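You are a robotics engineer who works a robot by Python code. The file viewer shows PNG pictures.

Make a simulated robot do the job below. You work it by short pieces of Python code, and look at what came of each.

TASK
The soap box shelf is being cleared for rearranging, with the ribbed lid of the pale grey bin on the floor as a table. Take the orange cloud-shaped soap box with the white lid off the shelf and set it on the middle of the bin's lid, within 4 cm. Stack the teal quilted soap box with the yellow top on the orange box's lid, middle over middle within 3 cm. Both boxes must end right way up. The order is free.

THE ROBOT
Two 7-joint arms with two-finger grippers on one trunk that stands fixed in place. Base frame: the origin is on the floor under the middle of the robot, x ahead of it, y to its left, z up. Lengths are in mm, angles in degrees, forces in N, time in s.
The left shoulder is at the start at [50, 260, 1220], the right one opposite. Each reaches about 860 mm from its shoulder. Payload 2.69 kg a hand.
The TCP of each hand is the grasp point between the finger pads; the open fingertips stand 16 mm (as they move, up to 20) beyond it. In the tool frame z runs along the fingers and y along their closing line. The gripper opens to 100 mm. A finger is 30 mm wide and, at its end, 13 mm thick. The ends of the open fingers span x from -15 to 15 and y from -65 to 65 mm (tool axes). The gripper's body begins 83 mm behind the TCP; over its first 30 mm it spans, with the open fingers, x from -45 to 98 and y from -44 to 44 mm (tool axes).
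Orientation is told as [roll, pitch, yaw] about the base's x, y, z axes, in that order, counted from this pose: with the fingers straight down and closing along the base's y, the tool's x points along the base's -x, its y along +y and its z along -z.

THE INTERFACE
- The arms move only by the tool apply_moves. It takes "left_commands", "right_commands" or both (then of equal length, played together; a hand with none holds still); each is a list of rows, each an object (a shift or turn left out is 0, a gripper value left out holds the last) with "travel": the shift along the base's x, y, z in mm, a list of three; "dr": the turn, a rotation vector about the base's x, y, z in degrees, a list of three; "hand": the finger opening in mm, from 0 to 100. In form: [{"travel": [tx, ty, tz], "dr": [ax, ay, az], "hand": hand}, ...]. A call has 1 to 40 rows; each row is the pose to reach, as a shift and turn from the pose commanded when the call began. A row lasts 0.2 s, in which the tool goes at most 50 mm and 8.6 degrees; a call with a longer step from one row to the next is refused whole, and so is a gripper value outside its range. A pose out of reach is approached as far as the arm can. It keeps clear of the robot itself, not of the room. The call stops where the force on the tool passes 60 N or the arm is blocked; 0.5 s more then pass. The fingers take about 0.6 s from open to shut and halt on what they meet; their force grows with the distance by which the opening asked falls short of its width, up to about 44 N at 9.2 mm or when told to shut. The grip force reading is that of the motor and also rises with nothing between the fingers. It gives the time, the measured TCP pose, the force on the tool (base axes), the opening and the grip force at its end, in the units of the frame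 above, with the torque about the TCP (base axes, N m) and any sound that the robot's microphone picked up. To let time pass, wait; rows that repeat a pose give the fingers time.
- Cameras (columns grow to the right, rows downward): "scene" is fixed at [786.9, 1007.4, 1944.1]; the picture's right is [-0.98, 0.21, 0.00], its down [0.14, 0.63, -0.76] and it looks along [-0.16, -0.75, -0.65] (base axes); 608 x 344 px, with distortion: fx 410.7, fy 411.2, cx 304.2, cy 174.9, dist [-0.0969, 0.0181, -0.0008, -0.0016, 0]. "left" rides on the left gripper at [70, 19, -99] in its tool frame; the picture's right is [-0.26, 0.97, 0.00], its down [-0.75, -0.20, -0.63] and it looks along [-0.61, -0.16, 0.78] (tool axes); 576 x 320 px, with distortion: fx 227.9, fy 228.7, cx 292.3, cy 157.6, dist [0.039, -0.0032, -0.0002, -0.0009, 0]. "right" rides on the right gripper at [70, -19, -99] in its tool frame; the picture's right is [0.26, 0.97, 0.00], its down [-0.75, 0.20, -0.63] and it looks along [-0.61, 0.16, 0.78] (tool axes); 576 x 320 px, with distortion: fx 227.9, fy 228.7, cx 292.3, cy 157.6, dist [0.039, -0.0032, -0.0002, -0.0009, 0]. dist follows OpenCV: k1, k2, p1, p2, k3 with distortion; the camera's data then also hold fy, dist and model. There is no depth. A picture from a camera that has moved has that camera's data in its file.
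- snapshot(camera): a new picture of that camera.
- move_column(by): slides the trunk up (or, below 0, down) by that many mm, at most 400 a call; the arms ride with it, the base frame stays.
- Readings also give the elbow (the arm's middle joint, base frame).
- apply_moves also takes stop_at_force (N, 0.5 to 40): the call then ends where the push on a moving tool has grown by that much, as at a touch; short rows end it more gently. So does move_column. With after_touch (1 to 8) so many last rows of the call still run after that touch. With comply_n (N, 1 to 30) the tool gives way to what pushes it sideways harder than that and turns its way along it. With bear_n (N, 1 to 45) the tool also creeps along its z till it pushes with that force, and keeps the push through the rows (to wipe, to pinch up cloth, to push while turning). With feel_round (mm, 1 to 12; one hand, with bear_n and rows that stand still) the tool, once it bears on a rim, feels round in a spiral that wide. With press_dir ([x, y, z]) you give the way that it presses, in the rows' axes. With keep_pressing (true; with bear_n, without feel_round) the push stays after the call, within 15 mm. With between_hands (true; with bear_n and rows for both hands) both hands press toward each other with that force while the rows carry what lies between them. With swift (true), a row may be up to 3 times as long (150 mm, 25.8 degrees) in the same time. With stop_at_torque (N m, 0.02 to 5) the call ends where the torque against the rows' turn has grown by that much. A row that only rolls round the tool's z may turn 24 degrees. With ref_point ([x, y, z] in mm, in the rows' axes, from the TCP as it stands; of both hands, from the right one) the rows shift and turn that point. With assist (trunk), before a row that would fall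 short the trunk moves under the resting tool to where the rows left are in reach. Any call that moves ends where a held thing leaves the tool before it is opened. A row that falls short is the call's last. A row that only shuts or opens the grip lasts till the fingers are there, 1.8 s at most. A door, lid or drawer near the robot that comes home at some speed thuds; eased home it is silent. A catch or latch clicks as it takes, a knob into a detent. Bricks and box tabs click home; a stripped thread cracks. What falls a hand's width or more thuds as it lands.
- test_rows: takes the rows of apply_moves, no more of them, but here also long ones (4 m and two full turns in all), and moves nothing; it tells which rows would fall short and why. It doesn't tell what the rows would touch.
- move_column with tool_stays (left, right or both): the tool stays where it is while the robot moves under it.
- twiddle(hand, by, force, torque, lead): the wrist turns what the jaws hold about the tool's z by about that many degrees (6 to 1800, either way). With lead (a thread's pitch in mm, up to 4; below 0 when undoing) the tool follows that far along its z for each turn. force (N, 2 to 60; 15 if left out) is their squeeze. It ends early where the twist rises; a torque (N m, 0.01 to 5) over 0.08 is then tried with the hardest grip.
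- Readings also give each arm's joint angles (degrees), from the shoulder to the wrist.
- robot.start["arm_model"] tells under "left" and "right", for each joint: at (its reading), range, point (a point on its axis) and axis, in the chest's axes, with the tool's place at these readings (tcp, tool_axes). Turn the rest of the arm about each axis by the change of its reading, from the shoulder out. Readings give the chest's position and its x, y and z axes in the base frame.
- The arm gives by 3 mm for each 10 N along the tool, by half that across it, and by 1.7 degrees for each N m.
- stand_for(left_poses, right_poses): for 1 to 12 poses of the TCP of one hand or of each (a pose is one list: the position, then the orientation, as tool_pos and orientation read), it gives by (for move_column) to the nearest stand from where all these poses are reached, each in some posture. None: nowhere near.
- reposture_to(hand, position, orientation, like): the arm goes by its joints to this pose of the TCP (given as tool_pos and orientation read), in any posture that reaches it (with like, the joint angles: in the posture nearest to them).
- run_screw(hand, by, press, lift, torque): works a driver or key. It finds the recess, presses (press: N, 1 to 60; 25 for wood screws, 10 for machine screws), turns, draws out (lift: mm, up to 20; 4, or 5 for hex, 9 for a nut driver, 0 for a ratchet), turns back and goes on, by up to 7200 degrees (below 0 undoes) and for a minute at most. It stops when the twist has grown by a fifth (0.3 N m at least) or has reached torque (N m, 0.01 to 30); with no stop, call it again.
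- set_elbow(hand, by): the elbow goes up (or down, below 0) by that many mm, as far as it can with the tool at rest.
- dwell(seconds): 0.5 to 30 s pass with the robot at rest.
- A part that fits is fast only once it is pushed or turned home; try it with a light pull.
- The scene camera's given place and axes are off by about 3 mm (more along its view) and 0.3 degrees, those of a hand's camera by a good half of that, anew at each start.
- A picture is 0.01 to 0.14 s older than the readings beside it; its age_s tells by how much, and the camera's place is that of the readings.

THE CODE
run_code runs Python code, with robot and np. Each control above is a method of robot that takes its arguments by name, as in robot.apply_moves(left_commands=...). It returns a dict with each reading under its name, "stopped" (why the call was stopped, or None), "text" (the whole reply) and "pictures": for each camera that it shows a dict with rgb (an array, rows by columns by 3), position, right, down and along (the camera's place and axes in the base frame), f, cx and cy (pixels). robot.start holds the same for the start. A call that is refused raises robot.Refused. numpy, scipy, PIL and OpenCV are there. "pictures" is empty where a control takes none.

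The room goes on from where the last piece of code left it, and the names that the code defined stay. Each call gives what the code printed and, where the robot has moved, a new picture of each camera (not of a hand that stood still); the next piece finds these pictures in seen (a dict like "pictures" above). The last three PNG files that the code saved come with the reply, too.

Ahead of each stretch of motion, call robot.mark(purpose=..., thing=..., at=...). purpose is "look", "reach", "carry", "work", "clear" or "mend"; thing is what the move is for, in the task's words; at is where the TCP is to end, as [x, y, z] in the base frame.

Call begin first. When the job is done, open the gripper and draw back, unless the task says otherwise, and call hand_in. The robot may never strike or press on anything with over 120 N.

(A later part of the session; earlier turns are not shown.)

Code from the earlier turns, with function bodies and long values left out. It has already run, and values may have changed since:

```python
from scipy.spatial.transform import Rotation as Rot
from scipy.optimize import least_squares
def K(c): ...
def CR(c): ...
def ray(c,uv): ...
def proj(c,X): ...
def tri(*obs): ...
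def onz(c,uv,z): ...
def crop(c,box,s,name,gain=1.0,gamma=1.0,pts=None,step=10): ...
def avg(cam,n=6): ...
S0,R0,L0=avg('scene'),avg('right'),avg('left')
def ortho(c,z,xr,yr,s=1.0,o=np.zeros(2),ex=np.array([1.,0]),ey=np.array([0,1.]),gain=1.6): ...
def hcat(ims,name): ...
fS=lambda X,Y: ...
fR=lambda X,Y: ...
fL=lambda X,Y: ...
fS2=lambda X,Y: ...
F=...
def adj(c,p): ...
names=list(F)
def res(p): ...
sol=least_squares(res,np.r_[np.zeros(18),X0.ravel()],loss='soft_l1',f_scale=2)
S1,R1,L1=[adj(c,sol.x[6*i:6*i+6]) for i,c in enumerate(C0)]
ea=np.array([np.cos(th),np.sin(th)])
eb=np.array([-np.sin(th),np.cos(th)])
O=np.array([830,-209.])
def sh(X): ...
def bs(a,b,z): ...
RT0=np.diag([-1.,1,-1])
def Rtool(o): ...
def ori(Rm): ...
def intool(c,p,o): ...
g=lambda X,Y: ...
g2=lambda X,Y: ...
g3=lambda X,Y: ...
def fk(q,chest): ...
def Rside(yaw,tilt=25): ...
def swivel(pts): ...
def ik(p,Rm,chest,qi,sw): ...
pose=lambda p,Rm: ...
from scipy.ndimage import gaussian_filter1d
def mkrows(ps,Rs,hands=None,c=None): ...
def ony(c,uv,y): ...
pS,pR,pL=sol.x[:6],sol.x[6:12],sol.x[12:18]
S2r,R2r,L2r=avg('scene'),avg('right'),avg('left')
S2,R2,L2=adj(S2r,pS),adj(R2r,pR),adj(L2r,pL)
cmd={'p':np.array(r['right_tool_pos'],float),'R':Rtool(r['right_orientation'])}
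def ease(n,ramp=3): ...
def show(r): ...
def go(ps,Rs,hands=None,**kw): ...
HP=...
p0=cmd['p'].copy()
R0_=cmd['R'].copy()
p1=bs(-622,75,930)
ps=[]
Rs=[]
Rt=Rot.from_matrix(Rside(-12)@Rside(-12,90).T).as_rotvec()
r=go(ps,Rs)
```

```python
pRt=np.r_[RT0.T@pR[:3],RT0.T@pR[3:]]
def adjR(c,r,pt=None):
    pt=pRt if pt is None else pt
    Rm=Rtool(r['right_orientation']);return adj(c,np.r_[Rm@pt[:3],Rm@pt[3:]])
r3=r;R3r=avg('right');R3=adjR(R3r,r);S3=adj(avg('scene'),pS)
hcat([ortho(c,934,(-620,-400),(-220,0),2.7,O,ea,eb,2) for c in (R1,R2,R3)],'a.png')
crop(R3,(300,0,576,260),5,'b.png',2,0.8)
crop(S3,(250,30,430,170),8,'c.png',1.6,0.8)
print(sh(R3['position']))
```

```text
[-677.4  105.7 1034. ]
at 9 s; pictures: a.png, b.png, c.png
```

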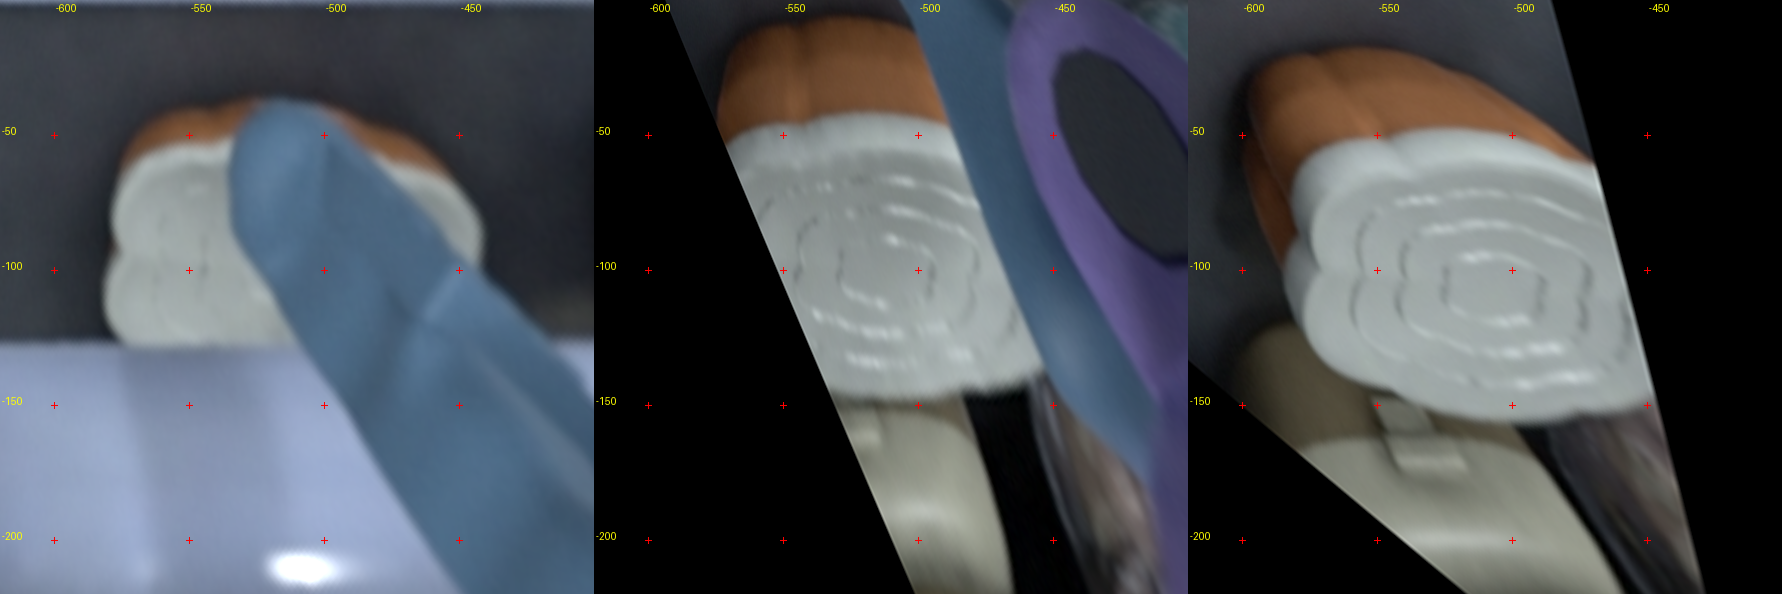

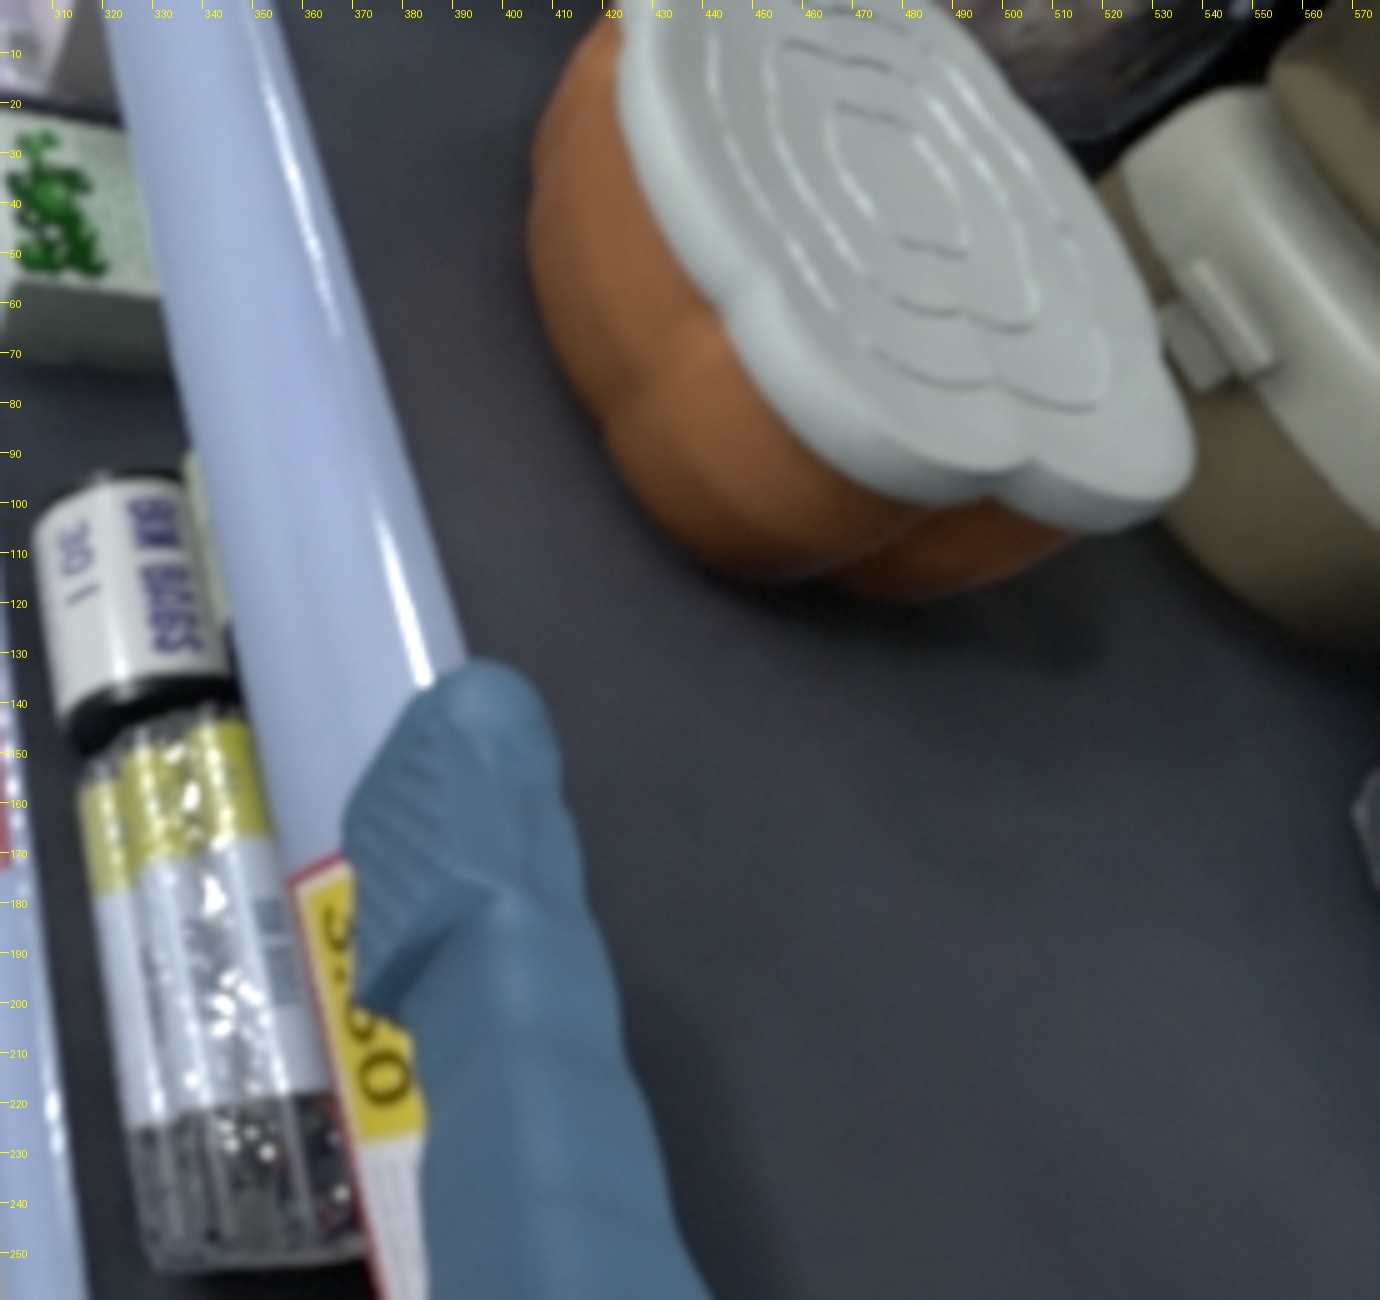

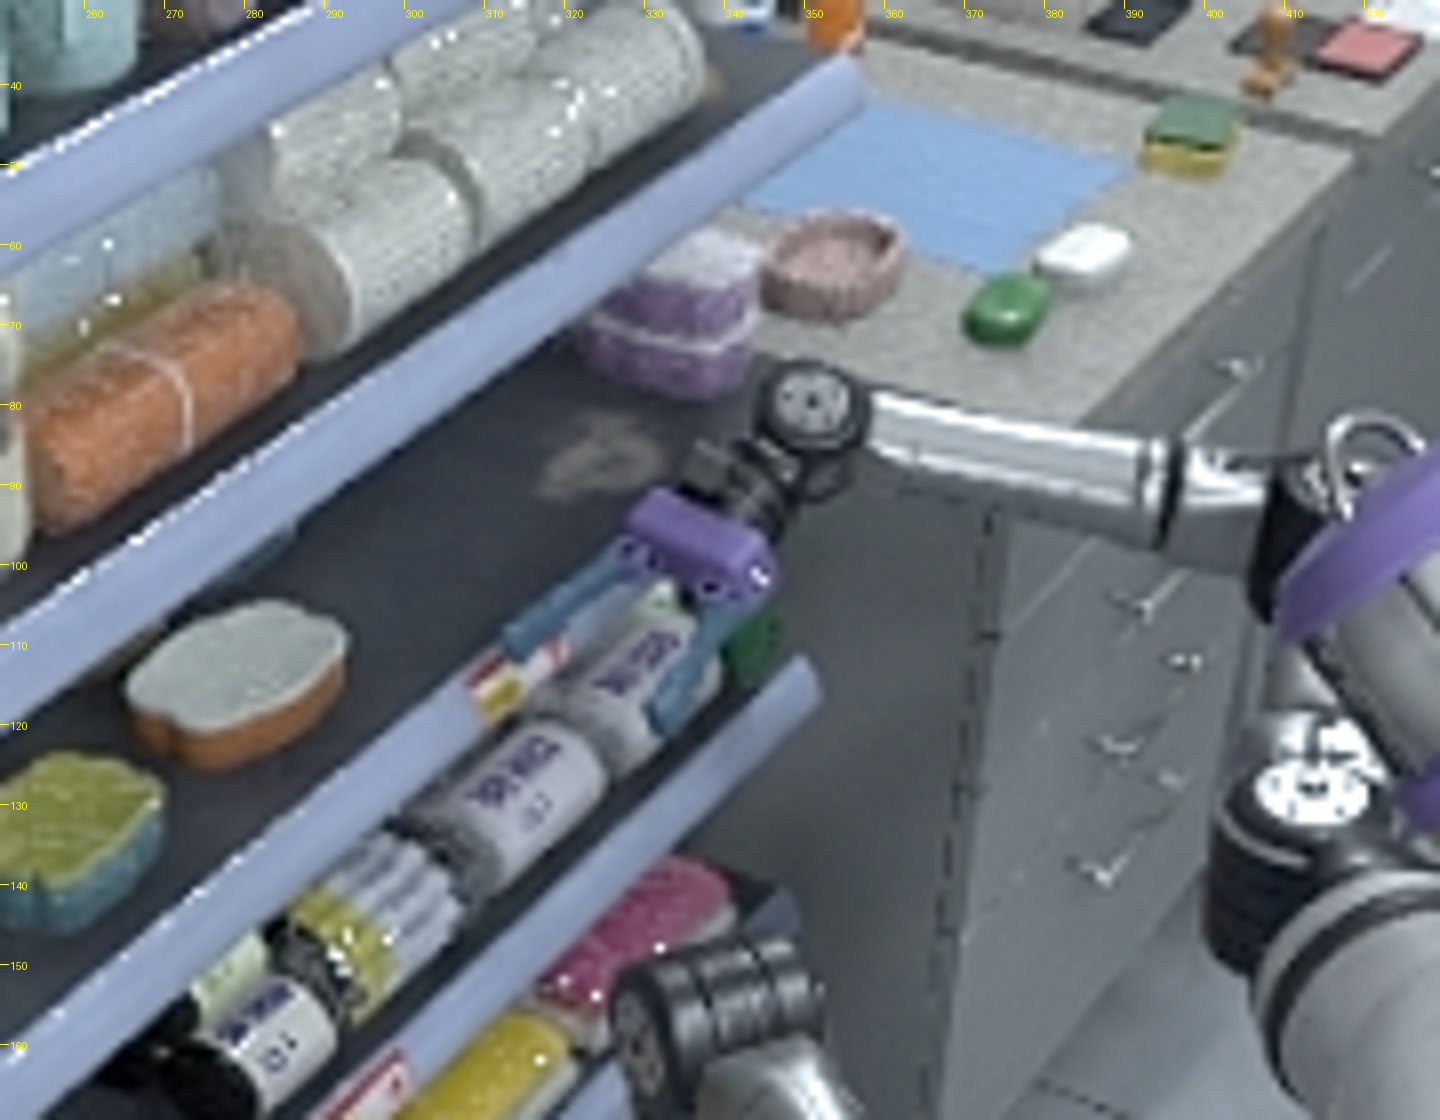

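```python
crop(R3,(130,0,400,300),4,'a.png',2,0.8)
crop(R2,(190,0,460,310),4,'b.png',2,0.8)
crop(L2,(0,0,420,320),4,'c.png',1.7,0.8)
```

```text
at 9 s; pictures: a.png, b.png, c.png
```

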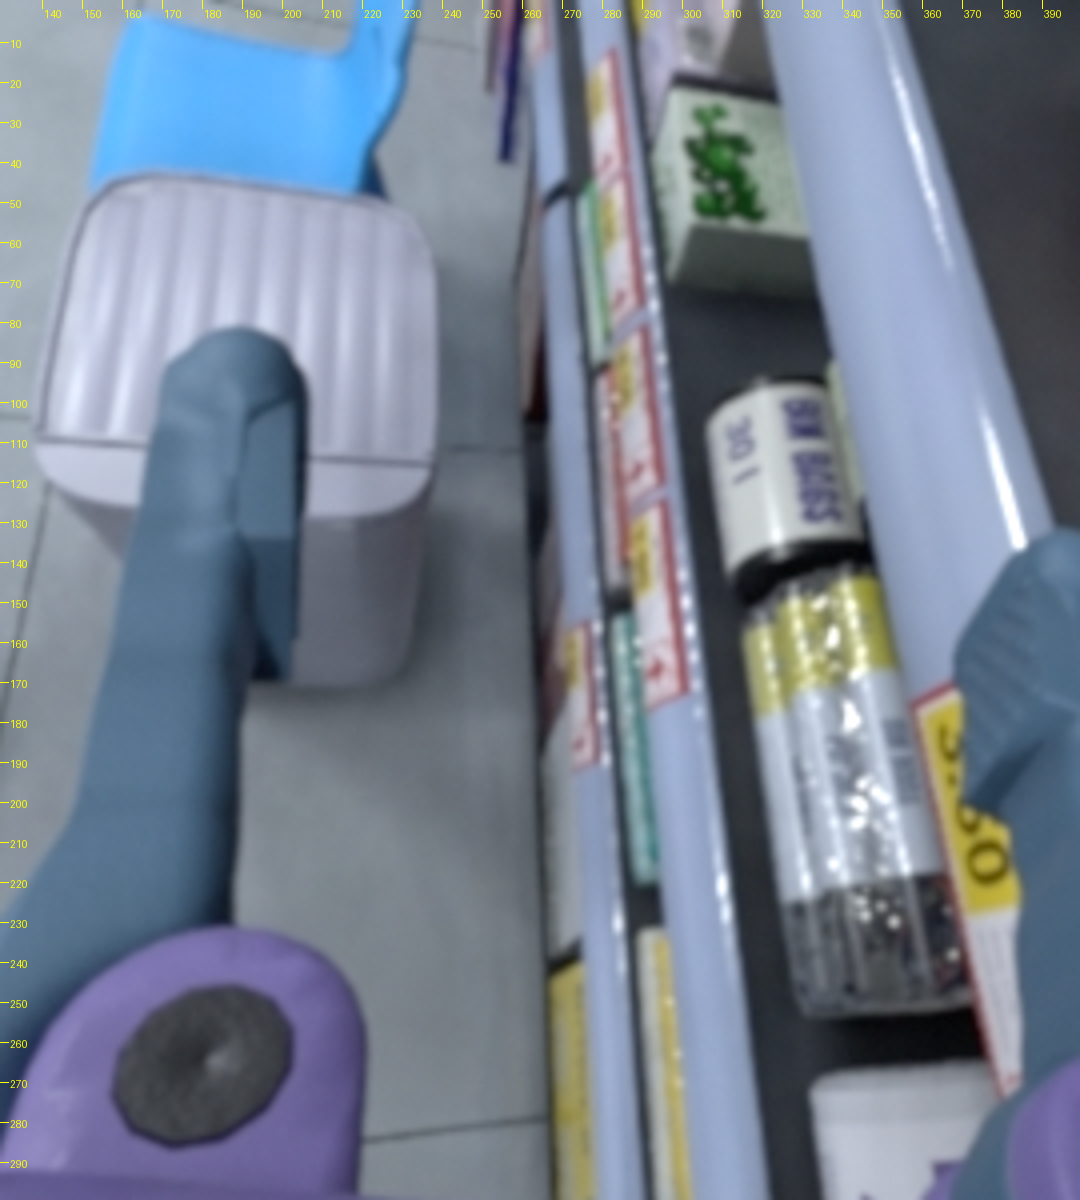

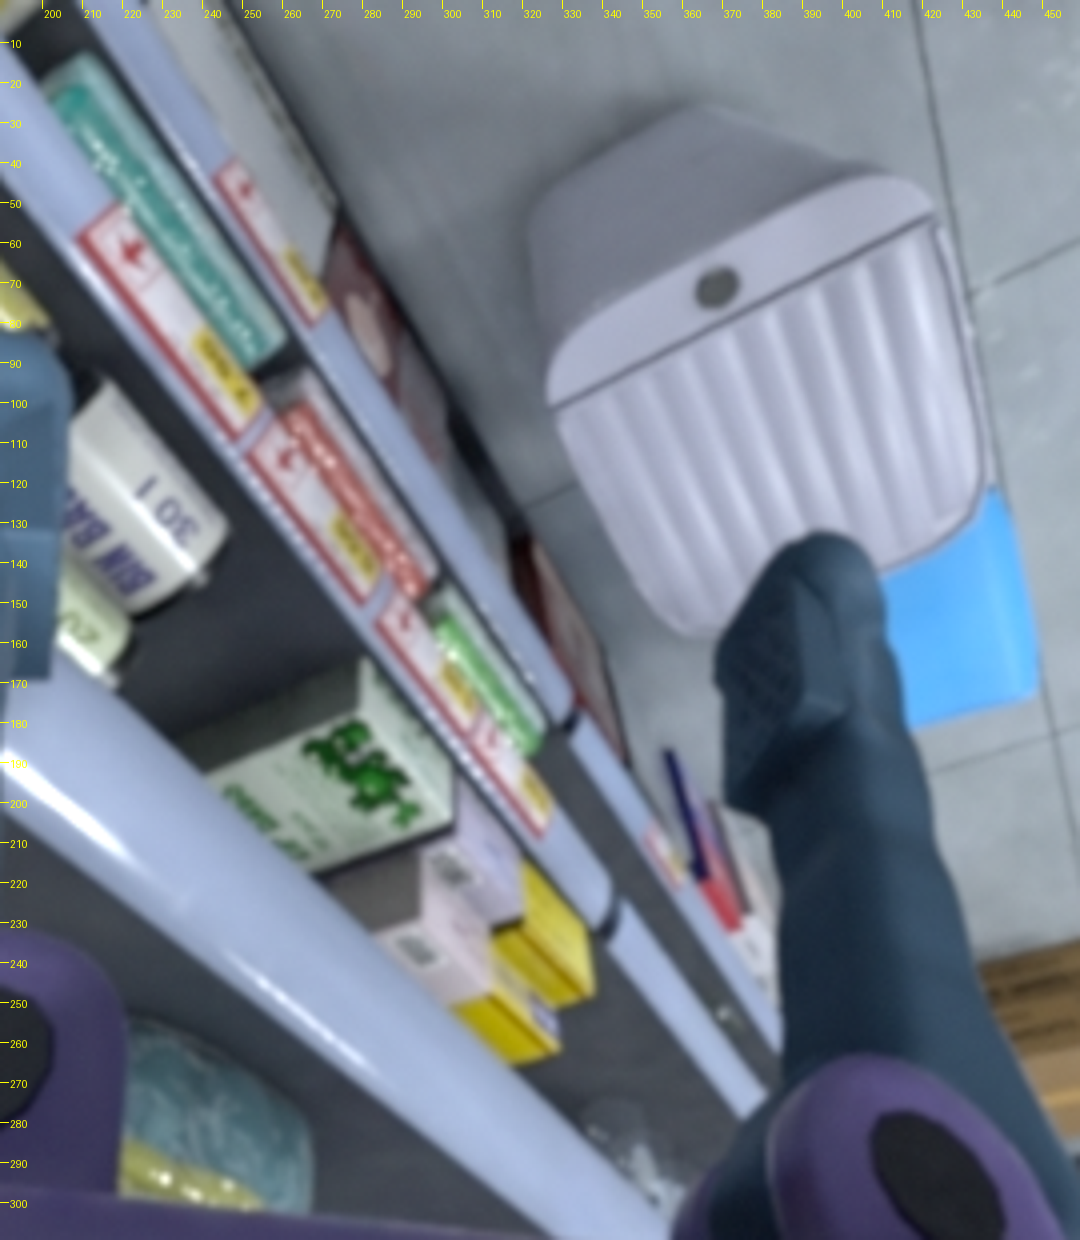

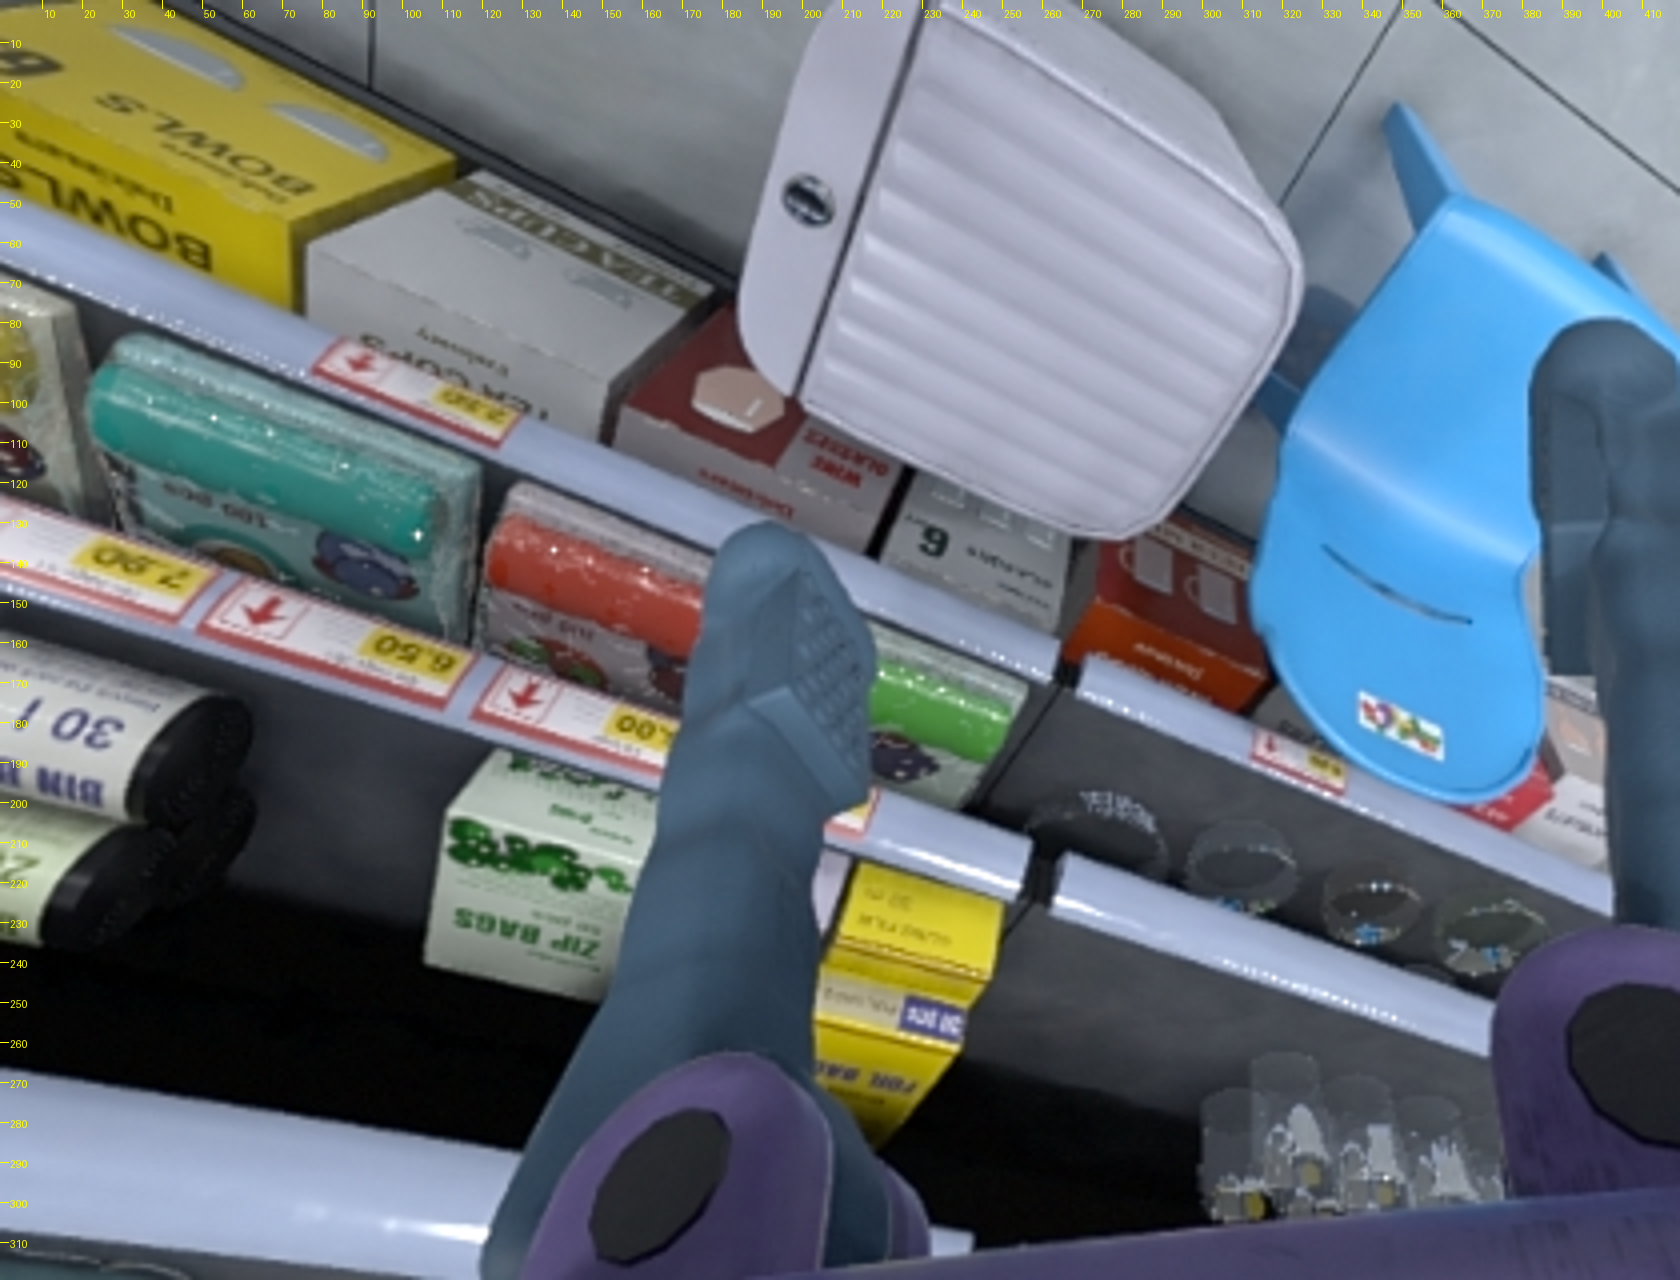

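```python
mk=lambda x0,y0,s:(lambda X,Y:(x0+X/s-.5,y0+Y/s-.5))
h3,h2,hl,h3b,h2b=mk(130,0,4),mk(190,0,4),mk(0,0,4),mk(300,0,5),mk(0,0,4)
OB={}
for n in names:
    OB[n]={v:uv for v,uv in zip(('S','R1','L1'),F[n]) if uv}
def add(v,f,d):
    for n,xy in d.items(): OB.setdefault(n,{})[v]=f(*xy)
add('R3',h3,dict(lidA=(432,466),lidB=(38,440),a1=(656,668),y1=(640,555),a2=(639,468),y2=(622,378),a3=(619,298),y3=(607,222),a4=(606,160),y4=(597,97),a0=(579,745),y0=(573,658),zero=(740,445),tagc=(913,706)))
add('R2',h2,dict(button=(716,288),lidA=(553,410),lidB=(932,215),a1=(132,248),y1=(228,372),a2=(287,459),y2=(355,547),a3=(406,618),y3=(458,685),a4=(494,742),y4=(536,793),a0=(243,187),y0=(305,280),r2TopR=(596,930),r2TopL=(609,950),zero=(167,513)))
add('R2',h2b,dict(tagc=(250,128),oc=(235,955),osn=(235,772)))
add('R3',h3b,dict(oc=(897,182),osn=(722,318),oen=(1025,460)))
add('R1',mk(115,40,6),dict(oen=(192,192)))
add('L2',hl,dict(button=(808,200),lidA=(795,395),a0=(361,362),y0=(475,405),y1=(148,570),a2=(262,609),y2=(413,656),a3=(526,693),r2TopR=(1023,900),r2TopL=(1053,909),sticker=(1401,725),railBotR=(972,1237),zero=(68,722)))
add('L1',fL,dict(zero=(187,461)))
add('L1',mk(0,120,6),dict(oen2=(197,445)));add('S',mk(220,85,12),dict(oen2=(615,403)))
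VW={'S':(S0,0,np.eye(3)),'R1':(R0,1,RT0),'L1':(L0,2,RT0),'R2':(R2r,1,RT0),'L2':(L2r,2,RT0),'R3':(R3r,1,Rtool(r3['right_orientation']))}
for k,v in VW.items(): print(k,v[0]['position'])
def BA():
    vs=list(VW);ns=[n for n in OB if len(OB[n])>1];nv=len(vs)
    def cams(p):
        out={}
        for i,v in enumerate(vs):
            c,k,Rm=VW[v];m=p[6*k:6*k+6];out[v]=adj(c,np.r_[Rm@m[:3],Rm@m[3:]]+p[18+6*i:24+6*i])
        return out
    X0=np.array([tri(*[(VW[v][0],uv) for v,uv in OB[n].items()])[0] for n in ns]);k0=18+6*nv
    sig=np.array([4]*3+[.3]*3+([2]*3+[.22]*3)*2+([.7]*3+[.05]*3)*nv)
    def res(p):
        cs=cams(p);X=p[k0:].reshape(-1,3);r=[]
        for v in vs:
            U=proj(cs[v],X)
            for j,n in enumerate(ns):
                if v in OB[n]: r+=list((U[j]-OB[n][v])/(0.9 if n[0]=='o' else 0.45))
        return np.r_[r,p[:k0]/sig]
    s=least_squares(res,np.r_[np.zeros(k0),X0.ravel()],loss='soft_l1',f_scale=2)
    with np.printoptions(precision=2): print(s.x[:k0].reshape(-1,6),np.sqrt(np.mean(s.fun**2)))
    cs=cams(s.x)
    for n in ns:
        X,e=tri(*[(cs[v],uv) for v,uv in OB[n].items()]);print(n,sh(s.x[k0:].reshape(-1,3)[ns.index(n)]),dict(zip(OB[n],e)))
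    return s.x,cs
xb,CS=BA()
hcat([ortho(CS[v],935,(-600,-420),(-180,0),2.0,O,ea,eb,2) for v in ('S','L1','R1','R2','R3')],'a.png')
```

```text
S [ 786.9 1007.4 1944.1]
R1 [ 316.8 -495.5 1291.4]
L1 [ 375.6    4.5 1262. ]
R2 [ 317.8 -497.2 1047.5]
L2 [ 375.     4.4 1018.9]
R3 [ 278.  -615.4 1034.9]
[[-2.84 -1.54 -2.54 -0.32 -0.23 -0.47]
 [-1.85 -1.31  0.24  0.13 -0.11 -0.07]
 [-1.58  1.43 -2.95 -0.09 -0.3  -0.02]
 [-0.08 -0.05 -0.07 -0.01 -0.01 -0.01]
 [ 0.28 -0.37  0.39 -0.01  0.01  0.  ]
 [-0.6   0.17 -0.08  0.03  0.03 -0.02]
 [-0.14  0.3  -0.69  0.    0.01  0.01]
 [ 0.86 -0.01  0.39 -0.02 -0.04  0.02]
 [-0.24 -0.05  0.03 -0.    0.02 -0.01]] 0.7853828948286912
button [-278.8  228.9  417.1] {'S': 0.3, 'R1': 0.2, 'L1': 0.2, 'R2': 0.1, 'L2': 0.5}
reddot [  58.1 -103.1  895.9] {'S': 0.3, 'R1': 0.5, 'L1': 0.3}
lidA [-252.9   96.5  413.2] {'S': 0.3, 'R1': 0.4, 'L1': 0.4, 'R3': 0.6, 'R2': 0.3, 'L2': 0.2}
lidB [-250.2  363.   410.4] {'S': 0.4, 'R1': 0.6, 'R3': 0.3, 'R2': 0.3}
railTopR [  2.2 -17.4 898.2] {'S': 0.6, 'R1': 0.4, 'L1': 0.8}
railTopL [ 26.4 -16.9 897.3] {'S': 0.3, 'R1': 0.5, 'L1': 0.2}
railBotR [ -0.1  -0.3 865.4] {'S': 1.1, 'R1': 0.8, 'L1': 0.9, 'L2': 1.0}
railBotL [ 25.2  -0.  864.7] {'S': 0.6, 'R1': 0.7, 'L1': 0.5}
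r2TopR [  4.8 -19.4 669.4] {'S': 0.7, 'R1': 0.2, 'L1': 0.7, 'R2': 0.2, 'L2': 1.0}
r2TopL [ 28.5 -18.9 670.9] {'S': 0.6, 'R1': 0.8, 'L1': 0.5, 'R2': 0.5, 'L2': 0.3}
y4 [-125.4   -3.7  646.1] {'S': 0.2, 'L1': 1.0, 'R3': 0.5, 'R2': 0.4}
y3 [-234.9   -2.5  646.5] {'S': 0.2, 'R1': 0.7, 'L1': 0.9, 'R3': 0.7, 'R2': 0.4}
y2 [-349.9   -1.9  648.8] {'S': 0.4, 'R1': 0.3, 'L1': 0.5, 'R3': 0.6, 'R2': 0.2, 'L2': 0.5}
y1 [-458.7   -2.2  647.3] {'S': 0.2, 'R1': 0.3, 'L1': 0.9, 'R3': 0.3, 'R2': 0.4, 'L2': 0.9}
a4 [-187.9   -3.6  650.9] {'S': 0.4, 'R1': 0.9, 'L1': 0.3, 'R3': 0.3, 'R2': 0.7}
a3 [-296.7   -2.1  650.3] {'S': 0.2, 'R1': 0.8, 'L1': 0.3, 'R3': 0.6, 'R2': 0.2, 'L2': 0.1}
a2 [-411.5   -1.6  651.5] {'S': 0.4, 'R1': 1.2, 'L1': 0.4, 'R3': 1.5, 'R2': 0.5, 'L2': 0.7}
a1 [-521.7   -2.8  650. ] {'S': 0.5, 'R1': 0.4, 'L1': 1.2, 'R3': 0.3, 'R2': 0.6}
y0 [-428.4   -2.4  440.6] {'S': 0.4, 'R1': 0.5, 'L1': 0.4, 'R3': 0.3, 'R2': 0.1, 'L2': 0.6}
a0 [-492.1   -4.1  441.2] {'S': 0.3, 'R1': 0.5, 'L1': 0.2, 'R3': 0.4, 'R2': 0.3, 'L2': 0.5}
sticker [262.2 107.6 493.8] {'S': 0.1, 'L1': 0.3, 'L2': 0.2}
upBotR [   0.3   -2.6 1096.9] {'S': 0.2, 'L1': 0.4}
upBotL [  22.7   -3.7 1096.7] {'S': 0.6, 'L1': 1.3}
zero [-440.3  -33.9  716. ] {'R3': 0.2, 'R2': 0.3, 'L2': 1.2, 'L1': 0.8}
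tagc [-615.2   -3.3  858.7] {'R3': 0.2, 'R2': 0.2}
oc [-508.8 -107.9  931.8] {'R2': 0.8, 'R3': 0.7}
osn [-538.3  -65.6  923.1] {'R2': 0.2, 'R3': 0.2}
oen [-571.8  -99.7  931.5] {'R3': 1.7, 'R1': 0.9}
oen2 [-437.2  -95.2  941. ] {'L1': 0.1, 'S': 0.1}
at 9 s; pictures: a.png
```

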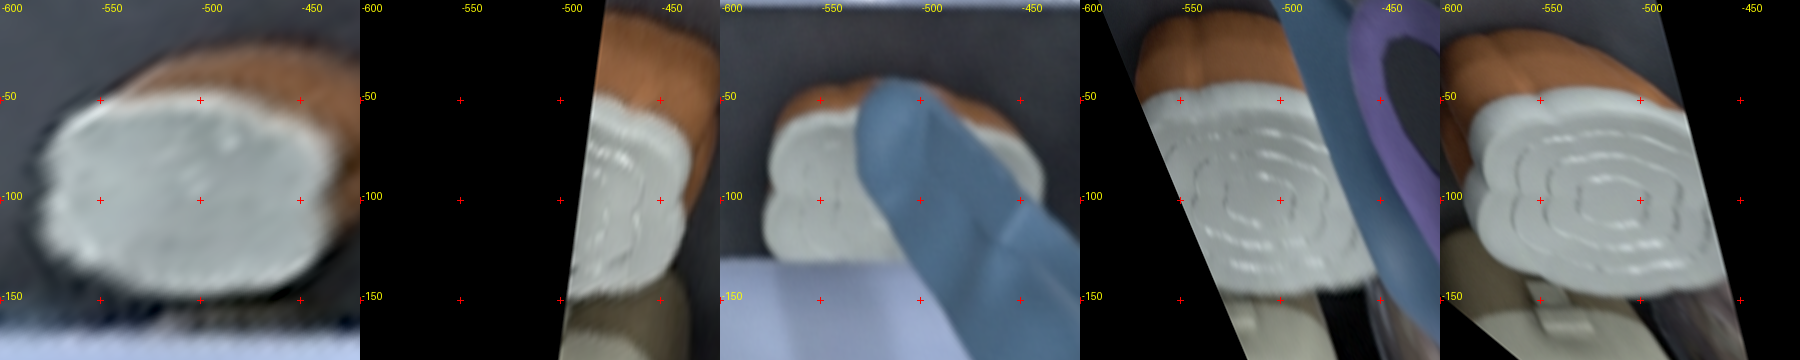

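```python
pS=xb[:6];pRt=xb[6:12];pLt=xb[12:18]
def path(wps,step=30,ramp=3,smooth=18,w=3.5):
    """wps rows: a,b,z,yaw,tilt in shelf axes; rounded corners, eased ends"""
    W=np.array(wps,float);sc=np.array([1,1,1,w,w])
    d=np.r_[0,np.cumsum(np.linalg.norm(np.diff(W*sc,axis=0),axis=1))]
    t=np.linspace(0,d[-1],int(d[-1])+2);D=np.array([np.interp(t,d,W[:,i]) for i in range(5)]).T
    if smooth:
        E=np.r_[2*D[0]-D[:0:-1],D,2*D[-1]-D[-2::-1]];D2=gaussian_filter1d(E,smooth,axis=0)[len(D)-1:2*len(D)-1];D2[0]=D[0];D2[-1]=D[-1];D=D2
    d=np.r_[0,np.cumsum(np.linalg.norm(np.diff(D*sc,axis=0),axis=1))]
    n=1
    while np.diff(np.r_[0,ease(n,ramp)]).max()*d[-1]>step:n+=1
    Q=np.array([np.interp(ease(n,ramp)*d[-1],d,D[:,i]) for i in range(5)]).T
    return [bs(*q[:3]) for q in Q],[Rside(q[3],q[4]) for q in Q],Q
ps,Rs,Q=path([(-622,75,930,-12,25),(-620,-84,928,-9,25),(-592,-92,925,-6,25)],step=25,smooth=12)
print(Q)
r=go(ps,Rs)
r4=r;R4r=avg('right');R4=adjR(R4r,r)
crop(R4,(130,0,480,220),4,'b.png',2,0.8)
hcat([ortho(c,935,(-620,-440),(-220,0),4,O,ea,eb,2) for c in (CS['R3'],R4)],'a.png')
```

```text
[[-621.9   67.9  929.9  -11.9   25. ]
 [-621.7   53.7  929.7  -11.6   25. ]
 [-621.5   32.3  929.5  -11.2   25. ]
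 [-621.2    7.4  929.2  -10.7   25. ]
 [-620.8  -17.5  928.8  -10.3   25. ]
 [-620.5  -42.3  928.5   -9.8   25. ]
 [-619.8  -67.2  928.2   -9.3   25. ]
 [-610.7  -85.   927.    -8.    25. ]
 [-598.4  -90.1  925.7   -6.7   25. ]
 [-592.   -92.   925.    -6.    25. ]]
stopped None | t 11.0 | shelf [-592.6  -93.7  925.3] base [478.1, -694.9, 925.3] ori [0.1, 64.7, -140.7] 
 F [0.3, 0.8, 1.0] T [0.0, 0.0, 0.01] grip 99.9 0.1 
 q [90.0, 83.0, -79.9, 41.7, 146.2, -84.8, 99.9] elbow [110.1, -585.8, 979.1] chest [-0.1, -1.4, 973.9]
  ["right joints allow a turn about the tool's z of: [70.0, -270.0]"]
at 11 s; pictures: scene, right, b.png, a.png
```

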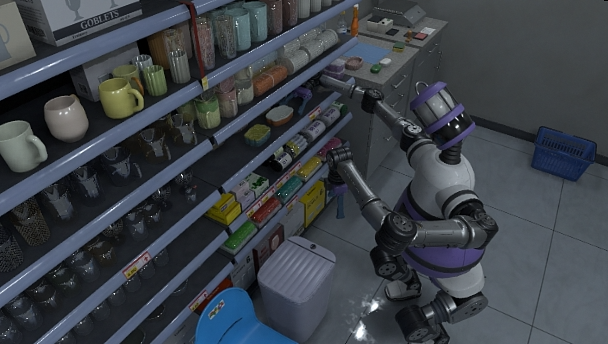

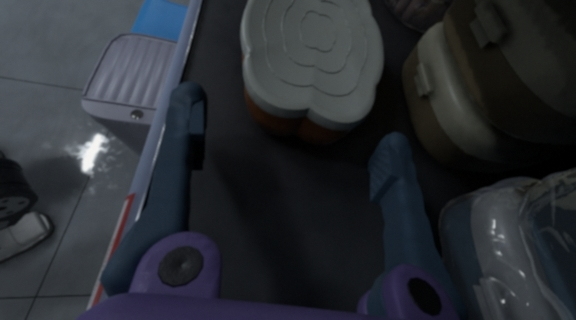

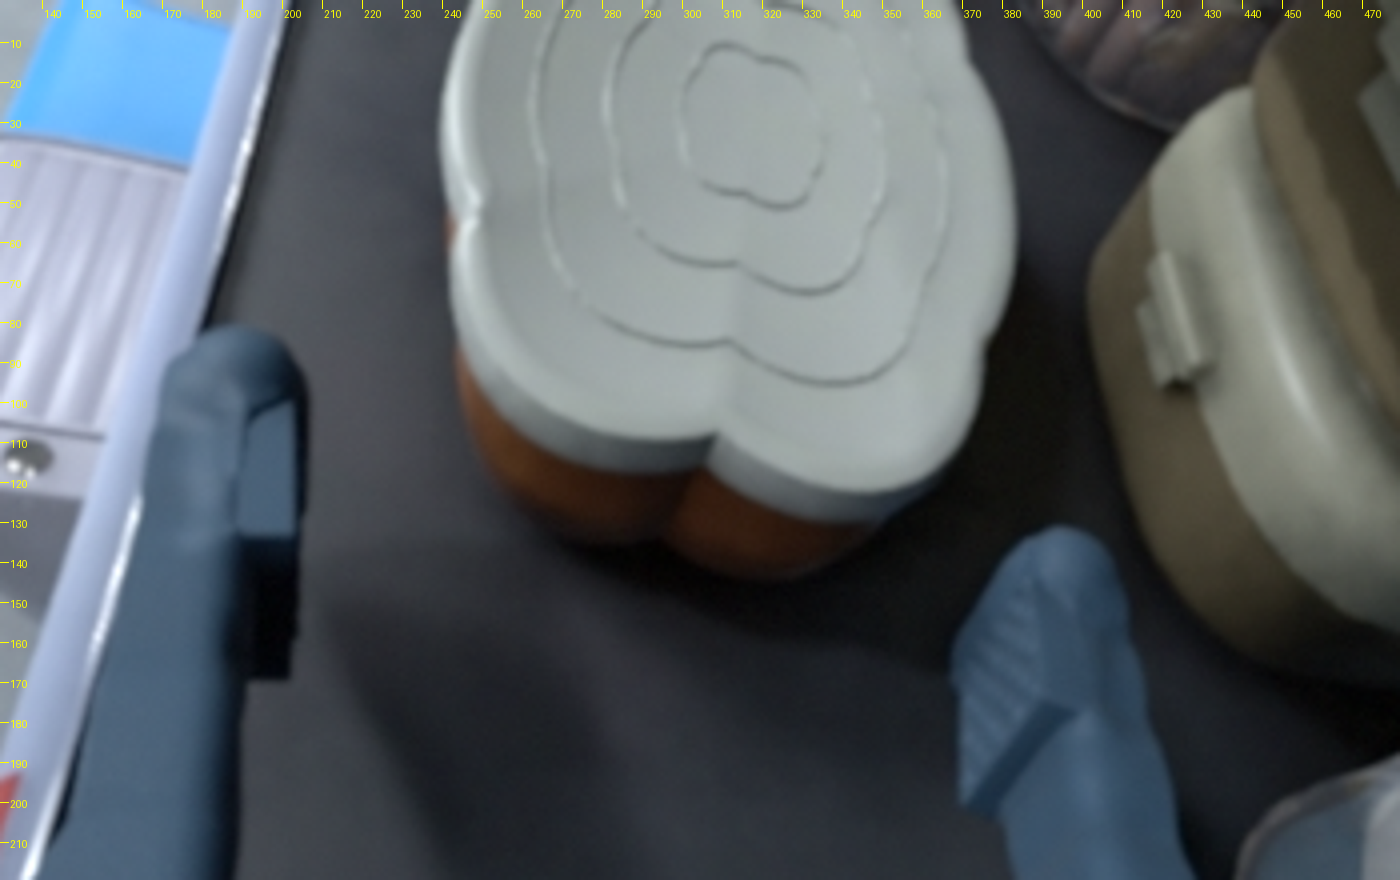

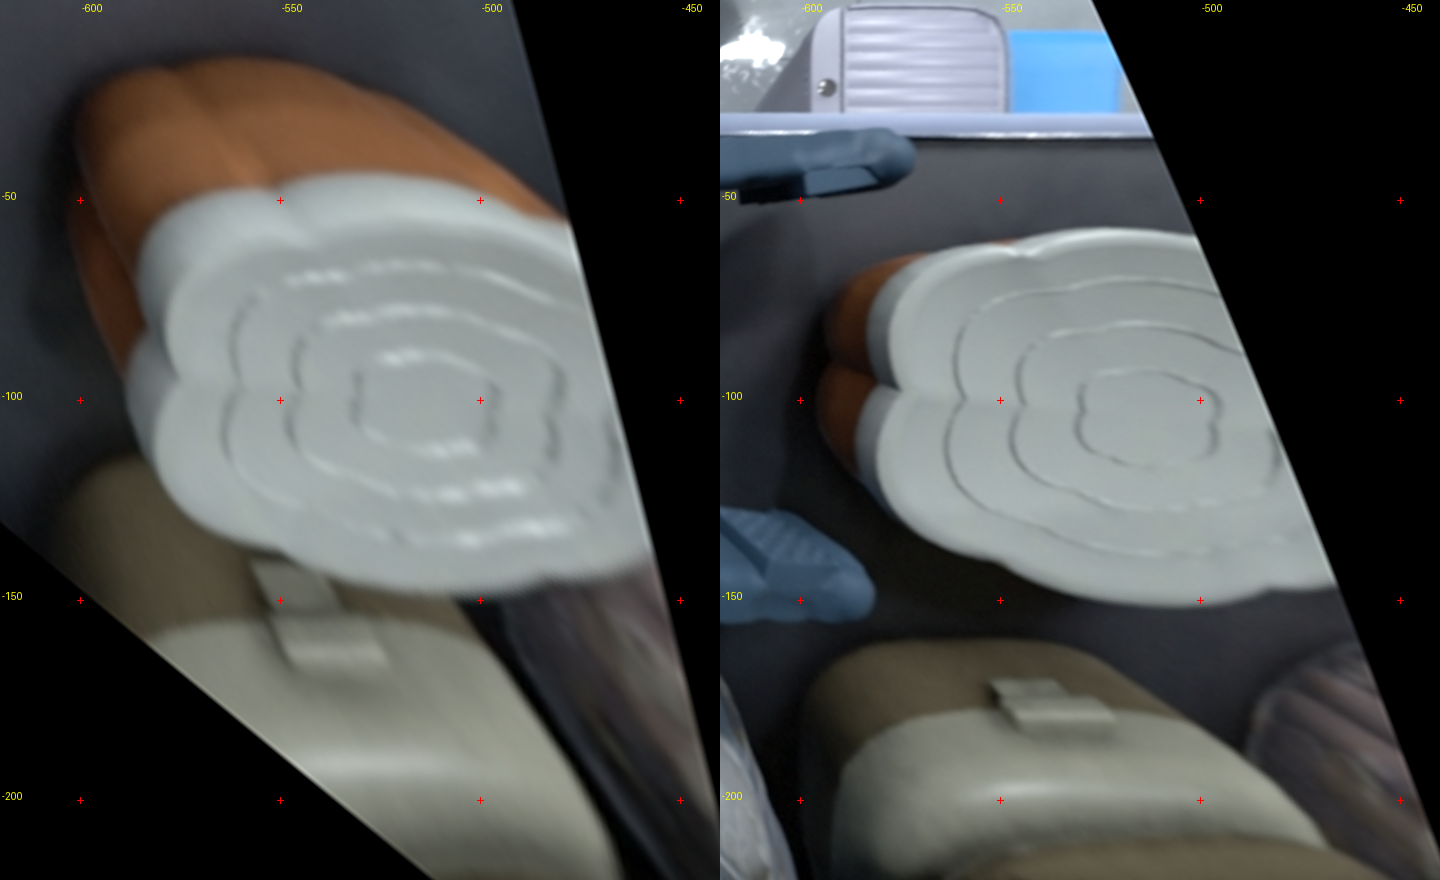

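```python
h4=mk(130,0,4)
Rt=intool(R4,np.array(r4['right_tool_pos']),r4['right_orientation'])
def onx(c,uv,x):
    o,d=ray(c,uv);return o+d*(x-o[0])/d[0]
for x in(8,10.5,13):
    print(x,'rear',onx(Rt,h4(295,535),x),onx(Rt,h4(1035,697),x),'tip',onx(Rt,h4(294,403),x),onx(Rt,h4(1035,580),x),'rear-',onx(Rt,h4(290,678),-x),onx(Rt,h4(960,803),-x))
print('pins',onx(Rt,(180,265.5),14),onx(Rt,(423.5,296),14))
add('R4',h4,dict(oc=(752,123),oen=(718,432),button=(28,459),on3=(732,342),on2=(739,263),on1=(747,191),latch=(1200,378)))
add('R3',h3b,dict(on3=(995,379),on2=(963,312),on1=(936,243),latch=(1278,367)))
VW['R4']=(R4r,1,Rtool(r4['right_orientation']))
for n in('oc','oen','on3','on2','on1','latch'): 
    X,e=tri((CS['R3'],OB[n]['R3']),(R4,OB[n]['R4']));print(n,sh(X),e)
print(proj(R4,bs(-278.8,228.9,417.1)),h4(28,459))
```

```text
8 rear [  8.  -42.8 -18.2] [  8.   42.4 -18.5] tip [  8.  -50.7   8.4] [ 8.  52.1  8.5] rear- [ -8.  -41.6 -22.7] [ -8.   39.9 -22.1]
10.5 rear [ 10.5 -41.9 -21.6] [ 10.5  39.8 -21.9] tip [ 10.5 -49.5   3.9] [10.5 49.1  4.1] rear- [-10.5 -42.3 -20.2] [-10.5  41.9 -19.6]
13 rear [ 13.  -40.9 -24.9] [ 13.   37.2 -25.2] tip [ 13.  -48.2  -0.5] [13.  46.  -0.4] rear- [-13.  -43.  -17.7] [-13.   43.9 -17.1]
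pins [ 14.  -31.  -74.1] [ 14.   28.7 -74. ]
oc [-510.8 -105.   933. ] [0.5, 0.6]
oen [-572.7  -98.6  932.2] [0.1, 0.2]
on3 [-557.  -100.7  932.9] [0.0, 0.0]
on2 [-542.4 -101.9  933.3] [0.4, 0.5]
on1 [-527.5 -103.4  933.9] [0.1, 0.2]
latch [-537.  -191.3  924.9] [1.0, 1.2]
[[136.6 113.6]] (136.5, 114.25)
at 11 s; pictures: none, as the robot has not moved
```

```python
ps,Rs,Q=path([(-592,-92,925,-6,25),(-572,-97,922.5,-6,25),(-526.1,-101.7,921.7,-6,25)],step=14,ramp=2,smooth=5)
robot.mark(purpose='reach',thing='orange cloud-shaped soap box',at=[float(v) for v in ps[-1]])
n=len(ps)
r=go(ps+[ps[-1]],Rs+[Rs[-1]],[None]*n+[84])
r5=r;R5=adjR(avg('right'),r)
crop(R5,(100,0,500,320),3,'b.png',2,0.8)
ortho(R5,933,(-620,-400),(-220,0),4,O,ea,eb,2).save('a.png')
```

```text
stopped None | t 13.4 | shelf [-526.8 -101.7  920.5] base [530.2, -653.9, 920.5] ori [0.2, 64.8, -140.7] 
 F [0.2, 0.2, -0.4] T [0.01, 0.0, -0.01] grip 98.9 43.6 
 q [88.3, 79.0, -79.0, 46.0, 145.5, -77.2, 103.5] elbow [133.0, -580.9, 973.3] chest [-0.1, -1.4, 973.9]
  ["right joints allow a turn about the tool's z of: [70.0, -280.0]"]
at 13 s; pictures: scene, right, b.png, a.png
```

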